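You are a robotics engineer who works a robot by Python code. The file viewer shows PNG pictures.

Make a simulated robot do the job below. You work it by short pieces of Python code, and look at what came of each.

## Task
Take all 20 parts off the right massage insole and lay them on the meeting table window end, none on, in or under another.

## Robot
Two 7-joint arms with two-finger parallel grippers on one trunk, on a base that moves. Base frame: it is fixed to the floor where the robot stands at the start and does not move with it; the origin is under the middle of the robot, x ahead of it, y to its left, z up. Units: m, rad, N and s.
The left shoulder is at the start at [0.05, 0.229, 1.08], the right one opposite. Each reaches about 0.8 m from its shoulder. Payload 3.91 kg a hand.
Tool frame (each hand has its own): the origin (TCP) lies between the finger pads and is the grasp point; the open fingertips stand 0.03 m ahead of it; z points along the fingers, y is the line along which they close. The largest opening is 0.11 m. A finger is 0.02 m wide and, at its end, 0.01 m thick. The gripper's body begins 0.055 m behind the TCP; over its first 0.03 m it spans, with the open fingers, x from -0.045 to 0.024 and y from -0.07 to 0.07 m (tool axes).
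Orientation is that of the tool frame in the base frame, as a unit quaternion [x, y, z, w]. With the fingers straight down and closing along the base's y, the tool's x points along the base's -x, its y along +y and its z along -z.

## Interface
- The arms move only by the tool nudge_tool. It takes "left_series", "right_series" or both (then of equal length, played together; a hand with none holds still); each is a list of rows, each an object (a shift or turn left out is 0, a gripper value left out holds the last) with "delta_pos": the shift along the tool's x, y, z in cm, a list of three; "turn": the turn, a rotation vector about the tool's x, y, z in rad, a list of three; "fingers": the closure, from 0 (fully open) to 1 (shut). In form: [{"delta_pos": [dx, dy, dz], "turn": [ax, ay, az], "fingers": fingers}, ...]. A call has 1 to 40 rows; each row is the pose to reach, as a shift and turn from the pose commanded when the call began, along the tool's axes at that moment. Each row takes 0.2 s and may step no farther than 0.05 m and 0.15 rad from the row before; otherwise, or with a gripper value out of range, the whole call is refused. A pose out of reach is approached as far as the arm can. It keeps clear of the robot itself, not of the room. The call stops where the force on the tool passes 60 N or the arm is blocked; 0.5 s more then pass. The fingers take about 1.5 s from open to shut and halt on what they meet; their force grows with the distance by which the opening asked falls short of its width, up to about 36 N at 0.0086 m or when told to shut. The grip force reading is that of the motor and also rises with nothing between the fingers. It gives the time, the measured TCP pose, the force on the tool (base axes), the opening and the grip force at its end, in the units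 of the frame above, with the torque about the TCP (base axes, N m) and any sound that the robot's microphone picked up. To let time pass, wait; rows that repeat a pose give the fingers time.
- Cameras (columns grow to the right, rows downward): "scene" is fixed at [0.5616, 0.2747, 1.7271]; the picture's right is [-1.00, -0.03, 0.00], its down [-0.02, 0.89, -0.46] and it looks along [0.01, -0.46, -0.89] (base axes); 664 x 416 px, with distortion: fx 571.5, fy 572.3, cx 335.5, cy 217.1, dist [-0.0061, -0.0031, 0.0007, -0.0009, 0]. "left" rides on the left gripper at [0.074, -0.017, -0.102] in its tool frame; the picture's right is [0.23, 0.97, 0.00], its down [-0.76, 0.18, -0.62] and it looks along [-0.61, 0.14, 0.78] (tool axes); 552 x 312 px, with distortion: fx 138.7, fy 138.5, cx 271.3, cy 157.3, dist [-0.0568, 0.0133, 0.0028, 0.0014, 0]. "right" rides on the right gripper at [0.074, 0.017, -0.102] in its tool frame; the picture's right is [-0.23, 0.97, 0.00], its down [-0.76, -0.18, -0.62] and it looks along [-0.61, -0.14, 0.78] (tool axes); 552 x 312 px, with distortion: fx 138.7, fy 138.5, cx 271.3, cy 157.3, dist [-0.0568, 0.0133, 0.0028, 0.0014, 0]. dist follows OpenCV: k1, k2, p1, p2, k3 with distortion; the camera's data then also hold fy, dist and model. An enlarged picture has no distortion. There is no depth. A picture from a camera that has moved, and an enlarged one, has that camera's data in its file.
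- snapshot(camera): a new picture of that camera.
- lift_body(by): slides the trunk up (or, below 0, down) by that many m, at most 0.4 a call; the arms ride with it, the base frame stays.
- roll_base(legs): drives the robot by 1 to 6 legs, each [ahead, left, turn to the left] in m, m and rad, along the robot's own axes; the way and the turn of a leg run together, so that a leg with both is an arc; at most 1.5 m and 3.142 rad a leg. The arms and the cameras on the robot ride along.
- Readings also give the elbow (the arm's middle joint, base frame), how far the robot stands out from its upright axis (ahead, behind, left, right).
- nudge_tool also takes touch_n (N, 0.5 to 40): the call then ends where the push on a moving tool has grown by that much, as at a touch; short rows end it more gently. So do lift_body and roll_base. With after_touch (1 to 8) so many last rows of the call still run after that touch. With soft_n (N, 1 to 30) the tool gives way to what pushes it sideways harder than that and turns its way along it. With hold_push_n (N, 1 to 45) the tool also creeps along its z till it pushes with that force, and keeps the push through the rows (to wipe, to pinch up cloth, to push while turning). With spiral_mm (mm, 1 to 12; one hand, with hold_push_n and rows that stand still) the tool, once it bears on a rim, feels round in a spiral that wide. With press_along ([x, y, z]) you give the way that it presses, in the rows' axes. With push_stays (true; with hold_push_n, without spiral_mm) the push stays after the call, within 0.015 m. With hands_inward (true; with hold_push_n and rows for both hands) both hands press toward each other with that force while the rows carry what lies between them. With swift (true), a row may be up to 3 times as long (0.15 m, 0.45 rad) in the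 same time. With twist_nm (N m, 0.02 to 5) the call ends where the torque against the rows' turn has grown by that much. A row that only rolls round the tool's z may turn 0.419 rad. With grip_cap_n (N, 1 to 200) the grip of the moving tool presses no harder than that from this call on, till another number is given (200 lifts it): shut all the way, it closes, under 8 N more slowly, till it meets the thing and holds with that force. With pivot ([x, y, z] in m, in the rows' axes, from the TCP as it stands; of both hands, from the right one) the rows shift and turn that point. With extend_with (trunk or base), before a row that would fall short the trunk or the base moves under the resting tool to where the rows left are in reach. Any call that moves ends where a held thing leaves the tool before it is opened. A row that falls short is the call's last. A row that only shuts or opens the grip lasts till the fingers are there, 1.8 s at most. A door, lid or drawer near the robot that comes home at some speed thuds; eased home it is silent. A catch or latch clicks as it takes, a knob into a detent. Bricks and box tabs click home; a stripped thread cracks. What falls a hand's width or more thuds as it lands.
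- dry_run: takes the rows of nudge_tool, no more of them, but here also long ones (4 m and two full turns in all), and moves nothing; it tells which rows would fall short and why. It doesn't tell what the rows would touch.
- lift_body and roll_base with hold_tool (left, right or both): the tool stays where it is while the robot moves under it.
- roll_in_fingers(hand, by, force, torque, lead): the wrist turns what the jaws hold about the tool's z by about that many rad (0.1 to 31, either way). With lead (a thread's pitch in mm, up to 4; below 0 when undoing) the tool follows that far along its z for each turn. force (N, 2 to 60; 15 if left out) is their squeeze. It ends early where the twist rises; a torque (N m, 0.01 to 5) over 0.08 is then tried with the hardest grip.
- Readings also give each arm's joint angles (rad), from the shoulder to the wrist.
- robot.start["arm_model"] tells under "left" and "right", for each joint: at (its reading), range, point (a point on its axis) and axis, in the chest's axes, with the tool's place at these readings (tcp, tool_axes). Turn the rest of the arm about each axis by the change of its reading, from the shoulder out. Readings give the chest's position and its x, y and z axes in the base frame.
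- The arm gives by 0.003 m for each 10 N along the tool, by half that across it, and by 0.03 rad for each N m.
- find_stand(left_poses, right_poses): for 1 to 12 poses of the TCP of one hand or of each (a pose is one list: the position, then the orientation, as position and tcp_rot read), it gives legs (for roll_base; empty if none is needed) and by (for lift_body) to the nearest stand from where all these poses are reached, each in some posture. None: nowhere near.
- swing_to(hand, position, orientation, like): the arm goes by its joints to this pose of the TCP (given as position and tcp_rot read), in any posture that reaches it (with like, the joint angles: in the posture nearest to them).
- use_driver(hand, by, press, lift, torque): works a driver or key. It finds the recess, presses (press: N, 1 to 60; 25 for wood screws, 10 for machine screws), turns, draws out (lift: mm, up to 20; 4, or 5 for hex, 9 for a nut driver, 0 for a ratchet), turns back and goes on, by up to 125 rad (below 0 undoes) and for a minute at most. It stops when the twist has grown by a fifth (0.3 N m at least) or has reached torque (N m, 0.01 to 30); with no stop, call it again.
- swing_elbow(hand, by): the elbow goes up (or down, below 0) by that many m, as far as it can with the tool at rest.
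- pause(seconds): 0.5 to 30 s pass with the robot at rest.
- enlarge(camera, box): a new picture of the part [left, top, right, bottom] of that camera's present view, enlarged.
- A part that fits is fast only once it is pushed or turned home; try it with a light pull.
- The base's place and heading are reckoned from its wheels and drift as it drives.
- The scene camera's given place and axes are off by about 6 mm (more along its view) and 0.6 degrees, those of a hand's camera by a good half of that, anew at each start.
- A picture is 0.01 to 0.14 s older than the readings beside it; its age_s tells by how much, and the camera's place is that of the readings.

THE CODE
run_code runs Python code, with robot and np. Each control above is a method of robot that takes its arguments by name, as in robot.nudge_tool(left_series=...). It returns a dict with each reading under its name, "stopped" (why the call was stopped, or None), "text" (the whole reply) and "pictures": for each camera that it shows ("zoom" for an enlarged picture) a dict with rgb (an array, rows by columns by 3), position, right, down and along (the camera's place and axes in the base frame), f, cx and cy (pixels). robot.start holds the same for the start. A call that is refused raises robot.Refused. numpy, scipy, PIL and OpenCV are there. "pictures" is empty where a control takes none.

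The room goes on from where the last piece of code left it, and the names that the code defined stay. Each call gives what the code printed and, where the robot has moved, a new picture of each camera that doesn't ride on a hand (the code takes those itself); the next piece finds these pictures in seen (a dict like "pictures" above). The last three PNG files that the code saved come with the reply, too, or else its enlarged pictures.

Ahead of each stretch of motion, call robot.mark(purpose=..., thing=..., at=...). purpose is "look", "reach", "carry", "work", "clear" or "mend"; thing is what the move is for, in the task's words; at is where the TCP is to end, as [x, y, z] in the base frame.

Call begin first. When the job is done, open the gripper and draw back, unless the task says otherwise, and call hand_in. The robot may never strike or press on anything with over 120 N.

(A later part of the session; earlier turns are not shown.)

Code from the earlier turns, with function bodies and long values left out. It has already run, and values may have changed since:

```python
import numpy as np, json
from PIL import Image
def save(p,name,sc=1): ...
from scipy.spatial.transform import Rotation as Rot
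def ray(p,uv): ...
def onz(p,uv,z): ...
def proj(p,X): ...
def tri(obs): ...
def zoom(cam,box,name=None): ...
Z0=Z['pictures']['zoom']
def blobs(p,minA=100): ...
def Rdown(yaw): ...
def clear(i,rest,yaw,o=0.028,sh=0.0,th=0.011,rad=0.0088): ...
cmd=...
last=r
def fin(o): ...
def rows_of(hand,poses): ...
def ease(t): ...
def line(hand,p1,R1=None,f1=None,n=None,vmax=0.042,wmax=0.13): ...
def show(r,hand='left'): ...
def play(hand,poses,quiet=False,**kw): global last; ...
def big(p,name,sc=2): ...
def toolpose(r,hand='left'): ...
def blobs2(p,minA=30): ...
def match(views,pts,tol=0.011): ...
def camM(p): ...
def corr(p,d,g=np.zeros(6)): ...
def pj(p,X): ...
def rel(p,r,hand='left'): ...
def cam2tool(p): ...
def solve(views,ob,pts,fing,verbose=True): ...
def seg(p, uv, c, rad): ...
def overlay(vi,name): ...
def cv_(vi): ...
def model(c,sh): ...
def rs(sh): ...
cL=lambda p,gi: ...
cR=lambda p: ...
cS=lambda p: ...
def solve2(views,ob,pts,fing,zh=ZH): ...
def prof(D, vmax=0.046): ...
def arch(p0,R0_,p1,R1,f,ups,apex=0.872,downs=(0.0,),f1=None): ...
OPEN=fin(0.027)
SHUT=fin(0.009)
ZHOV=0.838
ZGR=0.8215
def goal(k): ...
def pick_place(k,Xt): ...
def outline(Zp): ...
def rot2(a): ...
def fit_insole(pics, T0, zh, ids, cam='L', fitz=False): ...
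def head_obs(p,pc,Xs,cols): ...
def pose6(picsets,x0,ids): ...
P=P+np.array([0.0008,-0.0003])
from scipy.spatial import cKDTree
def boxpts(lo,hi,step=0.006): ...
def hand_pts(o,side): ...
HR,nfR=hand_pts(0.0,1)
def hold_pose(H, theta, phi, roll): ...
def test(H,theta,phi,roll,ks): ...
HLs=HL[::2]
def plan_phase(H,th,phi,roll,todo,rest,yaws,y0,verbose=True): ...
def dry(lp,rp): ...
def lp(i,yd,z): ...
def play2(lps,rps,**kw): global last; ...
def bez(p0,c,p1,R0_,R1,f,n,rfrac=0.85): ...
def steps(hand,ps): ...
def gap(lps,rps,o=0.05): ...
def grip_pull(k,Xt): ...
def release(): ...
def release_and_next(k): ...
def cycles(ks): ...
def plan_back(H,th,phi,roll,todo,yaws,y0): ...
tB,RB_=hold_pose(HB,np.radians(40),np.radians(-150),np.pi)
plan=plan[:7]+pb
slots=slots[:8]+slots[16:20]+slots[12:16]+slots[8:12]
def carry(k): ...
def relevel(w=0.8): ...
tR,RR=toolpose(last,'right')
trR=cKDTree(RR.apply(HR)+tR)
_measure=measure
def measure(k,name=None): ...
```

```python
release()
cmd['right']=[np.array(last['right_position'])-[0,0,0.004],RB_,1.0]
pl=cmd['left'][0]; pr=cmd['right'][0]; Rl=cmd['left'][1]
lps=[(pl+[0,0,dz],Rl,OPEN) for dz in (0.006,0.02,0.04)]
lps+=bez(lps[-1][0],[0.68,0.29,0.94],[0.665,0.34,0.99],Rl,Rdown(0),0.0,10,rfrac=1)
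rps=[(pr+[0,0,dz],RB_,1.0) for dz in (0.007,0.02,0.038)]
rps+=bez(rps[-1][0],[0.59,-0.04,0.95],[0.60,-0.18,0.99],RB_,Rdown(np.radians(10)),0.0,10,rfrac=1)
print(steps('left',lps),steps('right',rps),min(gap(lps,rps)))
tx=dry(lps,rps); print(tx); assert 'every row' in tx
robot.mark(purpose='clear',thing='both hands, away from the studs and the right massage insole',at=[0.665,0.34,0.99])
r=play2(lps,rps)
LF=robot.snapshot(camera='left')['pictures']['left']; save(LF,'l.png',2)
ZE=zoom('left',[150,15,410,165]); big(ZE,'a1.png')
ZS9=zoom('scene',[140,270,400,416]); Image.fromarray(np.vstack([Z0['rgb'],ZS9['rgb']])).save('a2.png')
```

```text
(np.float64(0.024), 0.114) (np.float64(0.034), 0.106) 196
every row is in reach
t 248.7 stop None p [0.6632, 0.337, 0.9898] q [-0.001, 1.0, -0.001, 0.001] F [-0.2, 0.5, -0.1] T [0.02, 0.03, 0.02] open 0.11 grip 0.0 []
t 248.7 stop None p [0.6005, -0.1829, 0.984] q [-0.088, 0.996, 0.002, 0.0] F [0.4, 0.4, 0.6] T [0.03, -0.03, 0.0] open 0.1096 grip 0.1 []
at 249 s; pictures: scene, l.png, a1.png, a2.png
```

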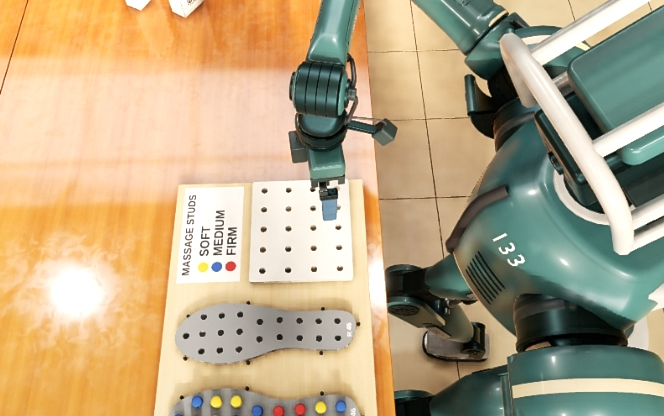

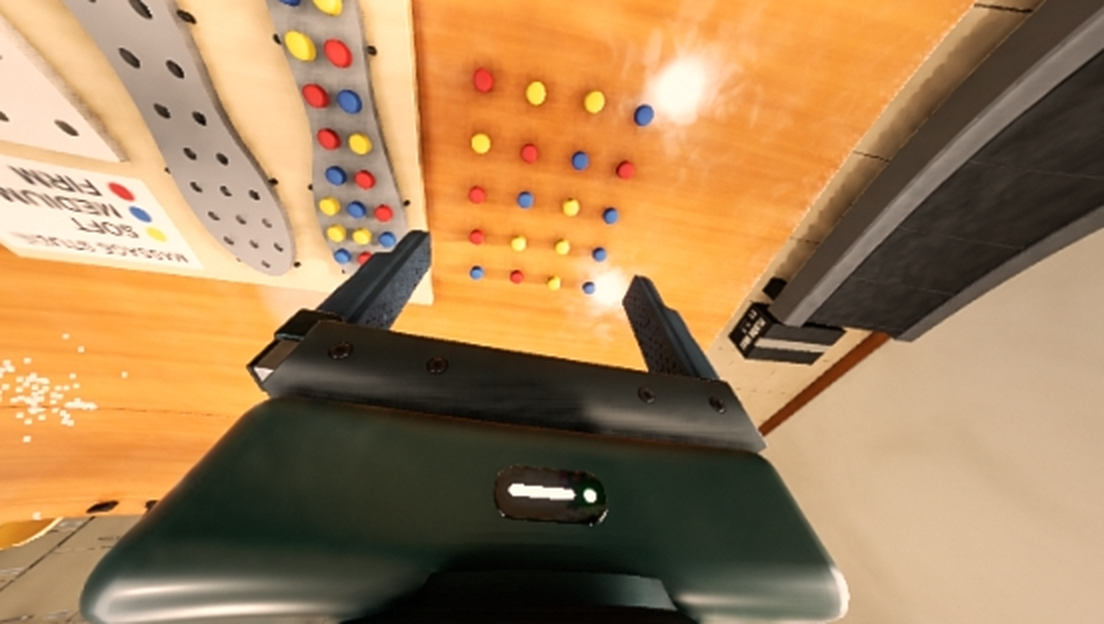

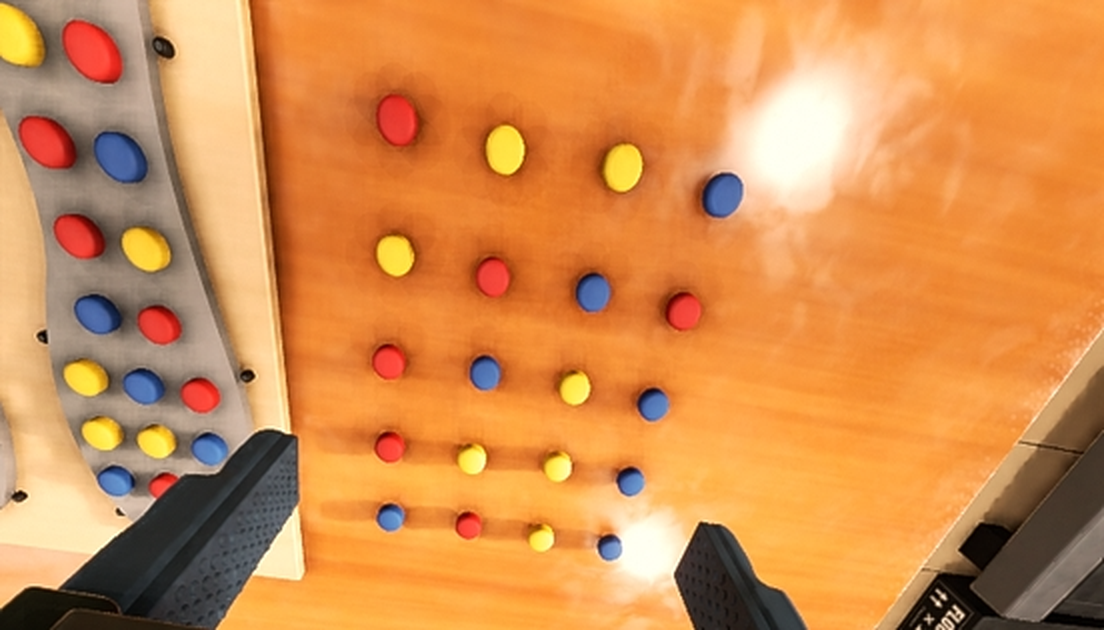

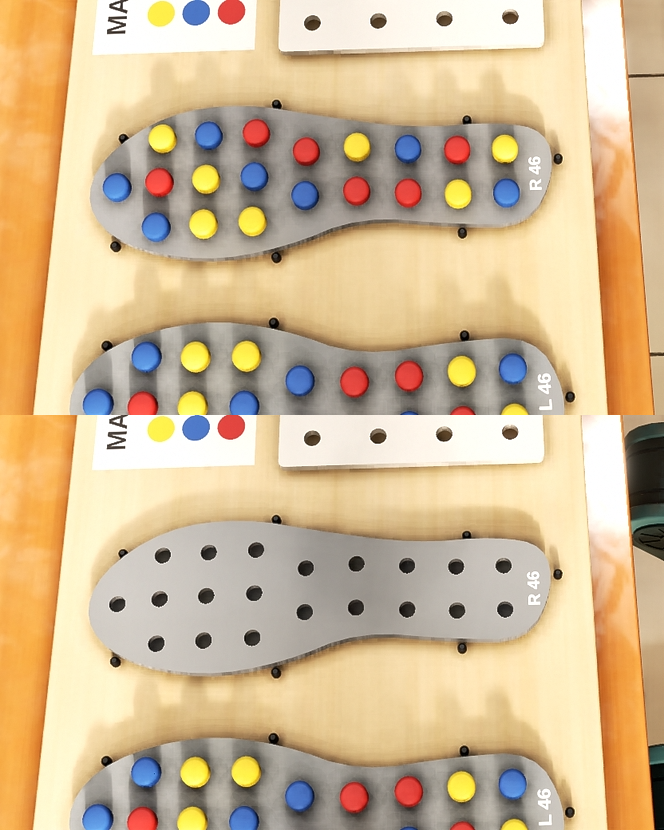

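Request:
hand_in()

```text
Handed in.
```

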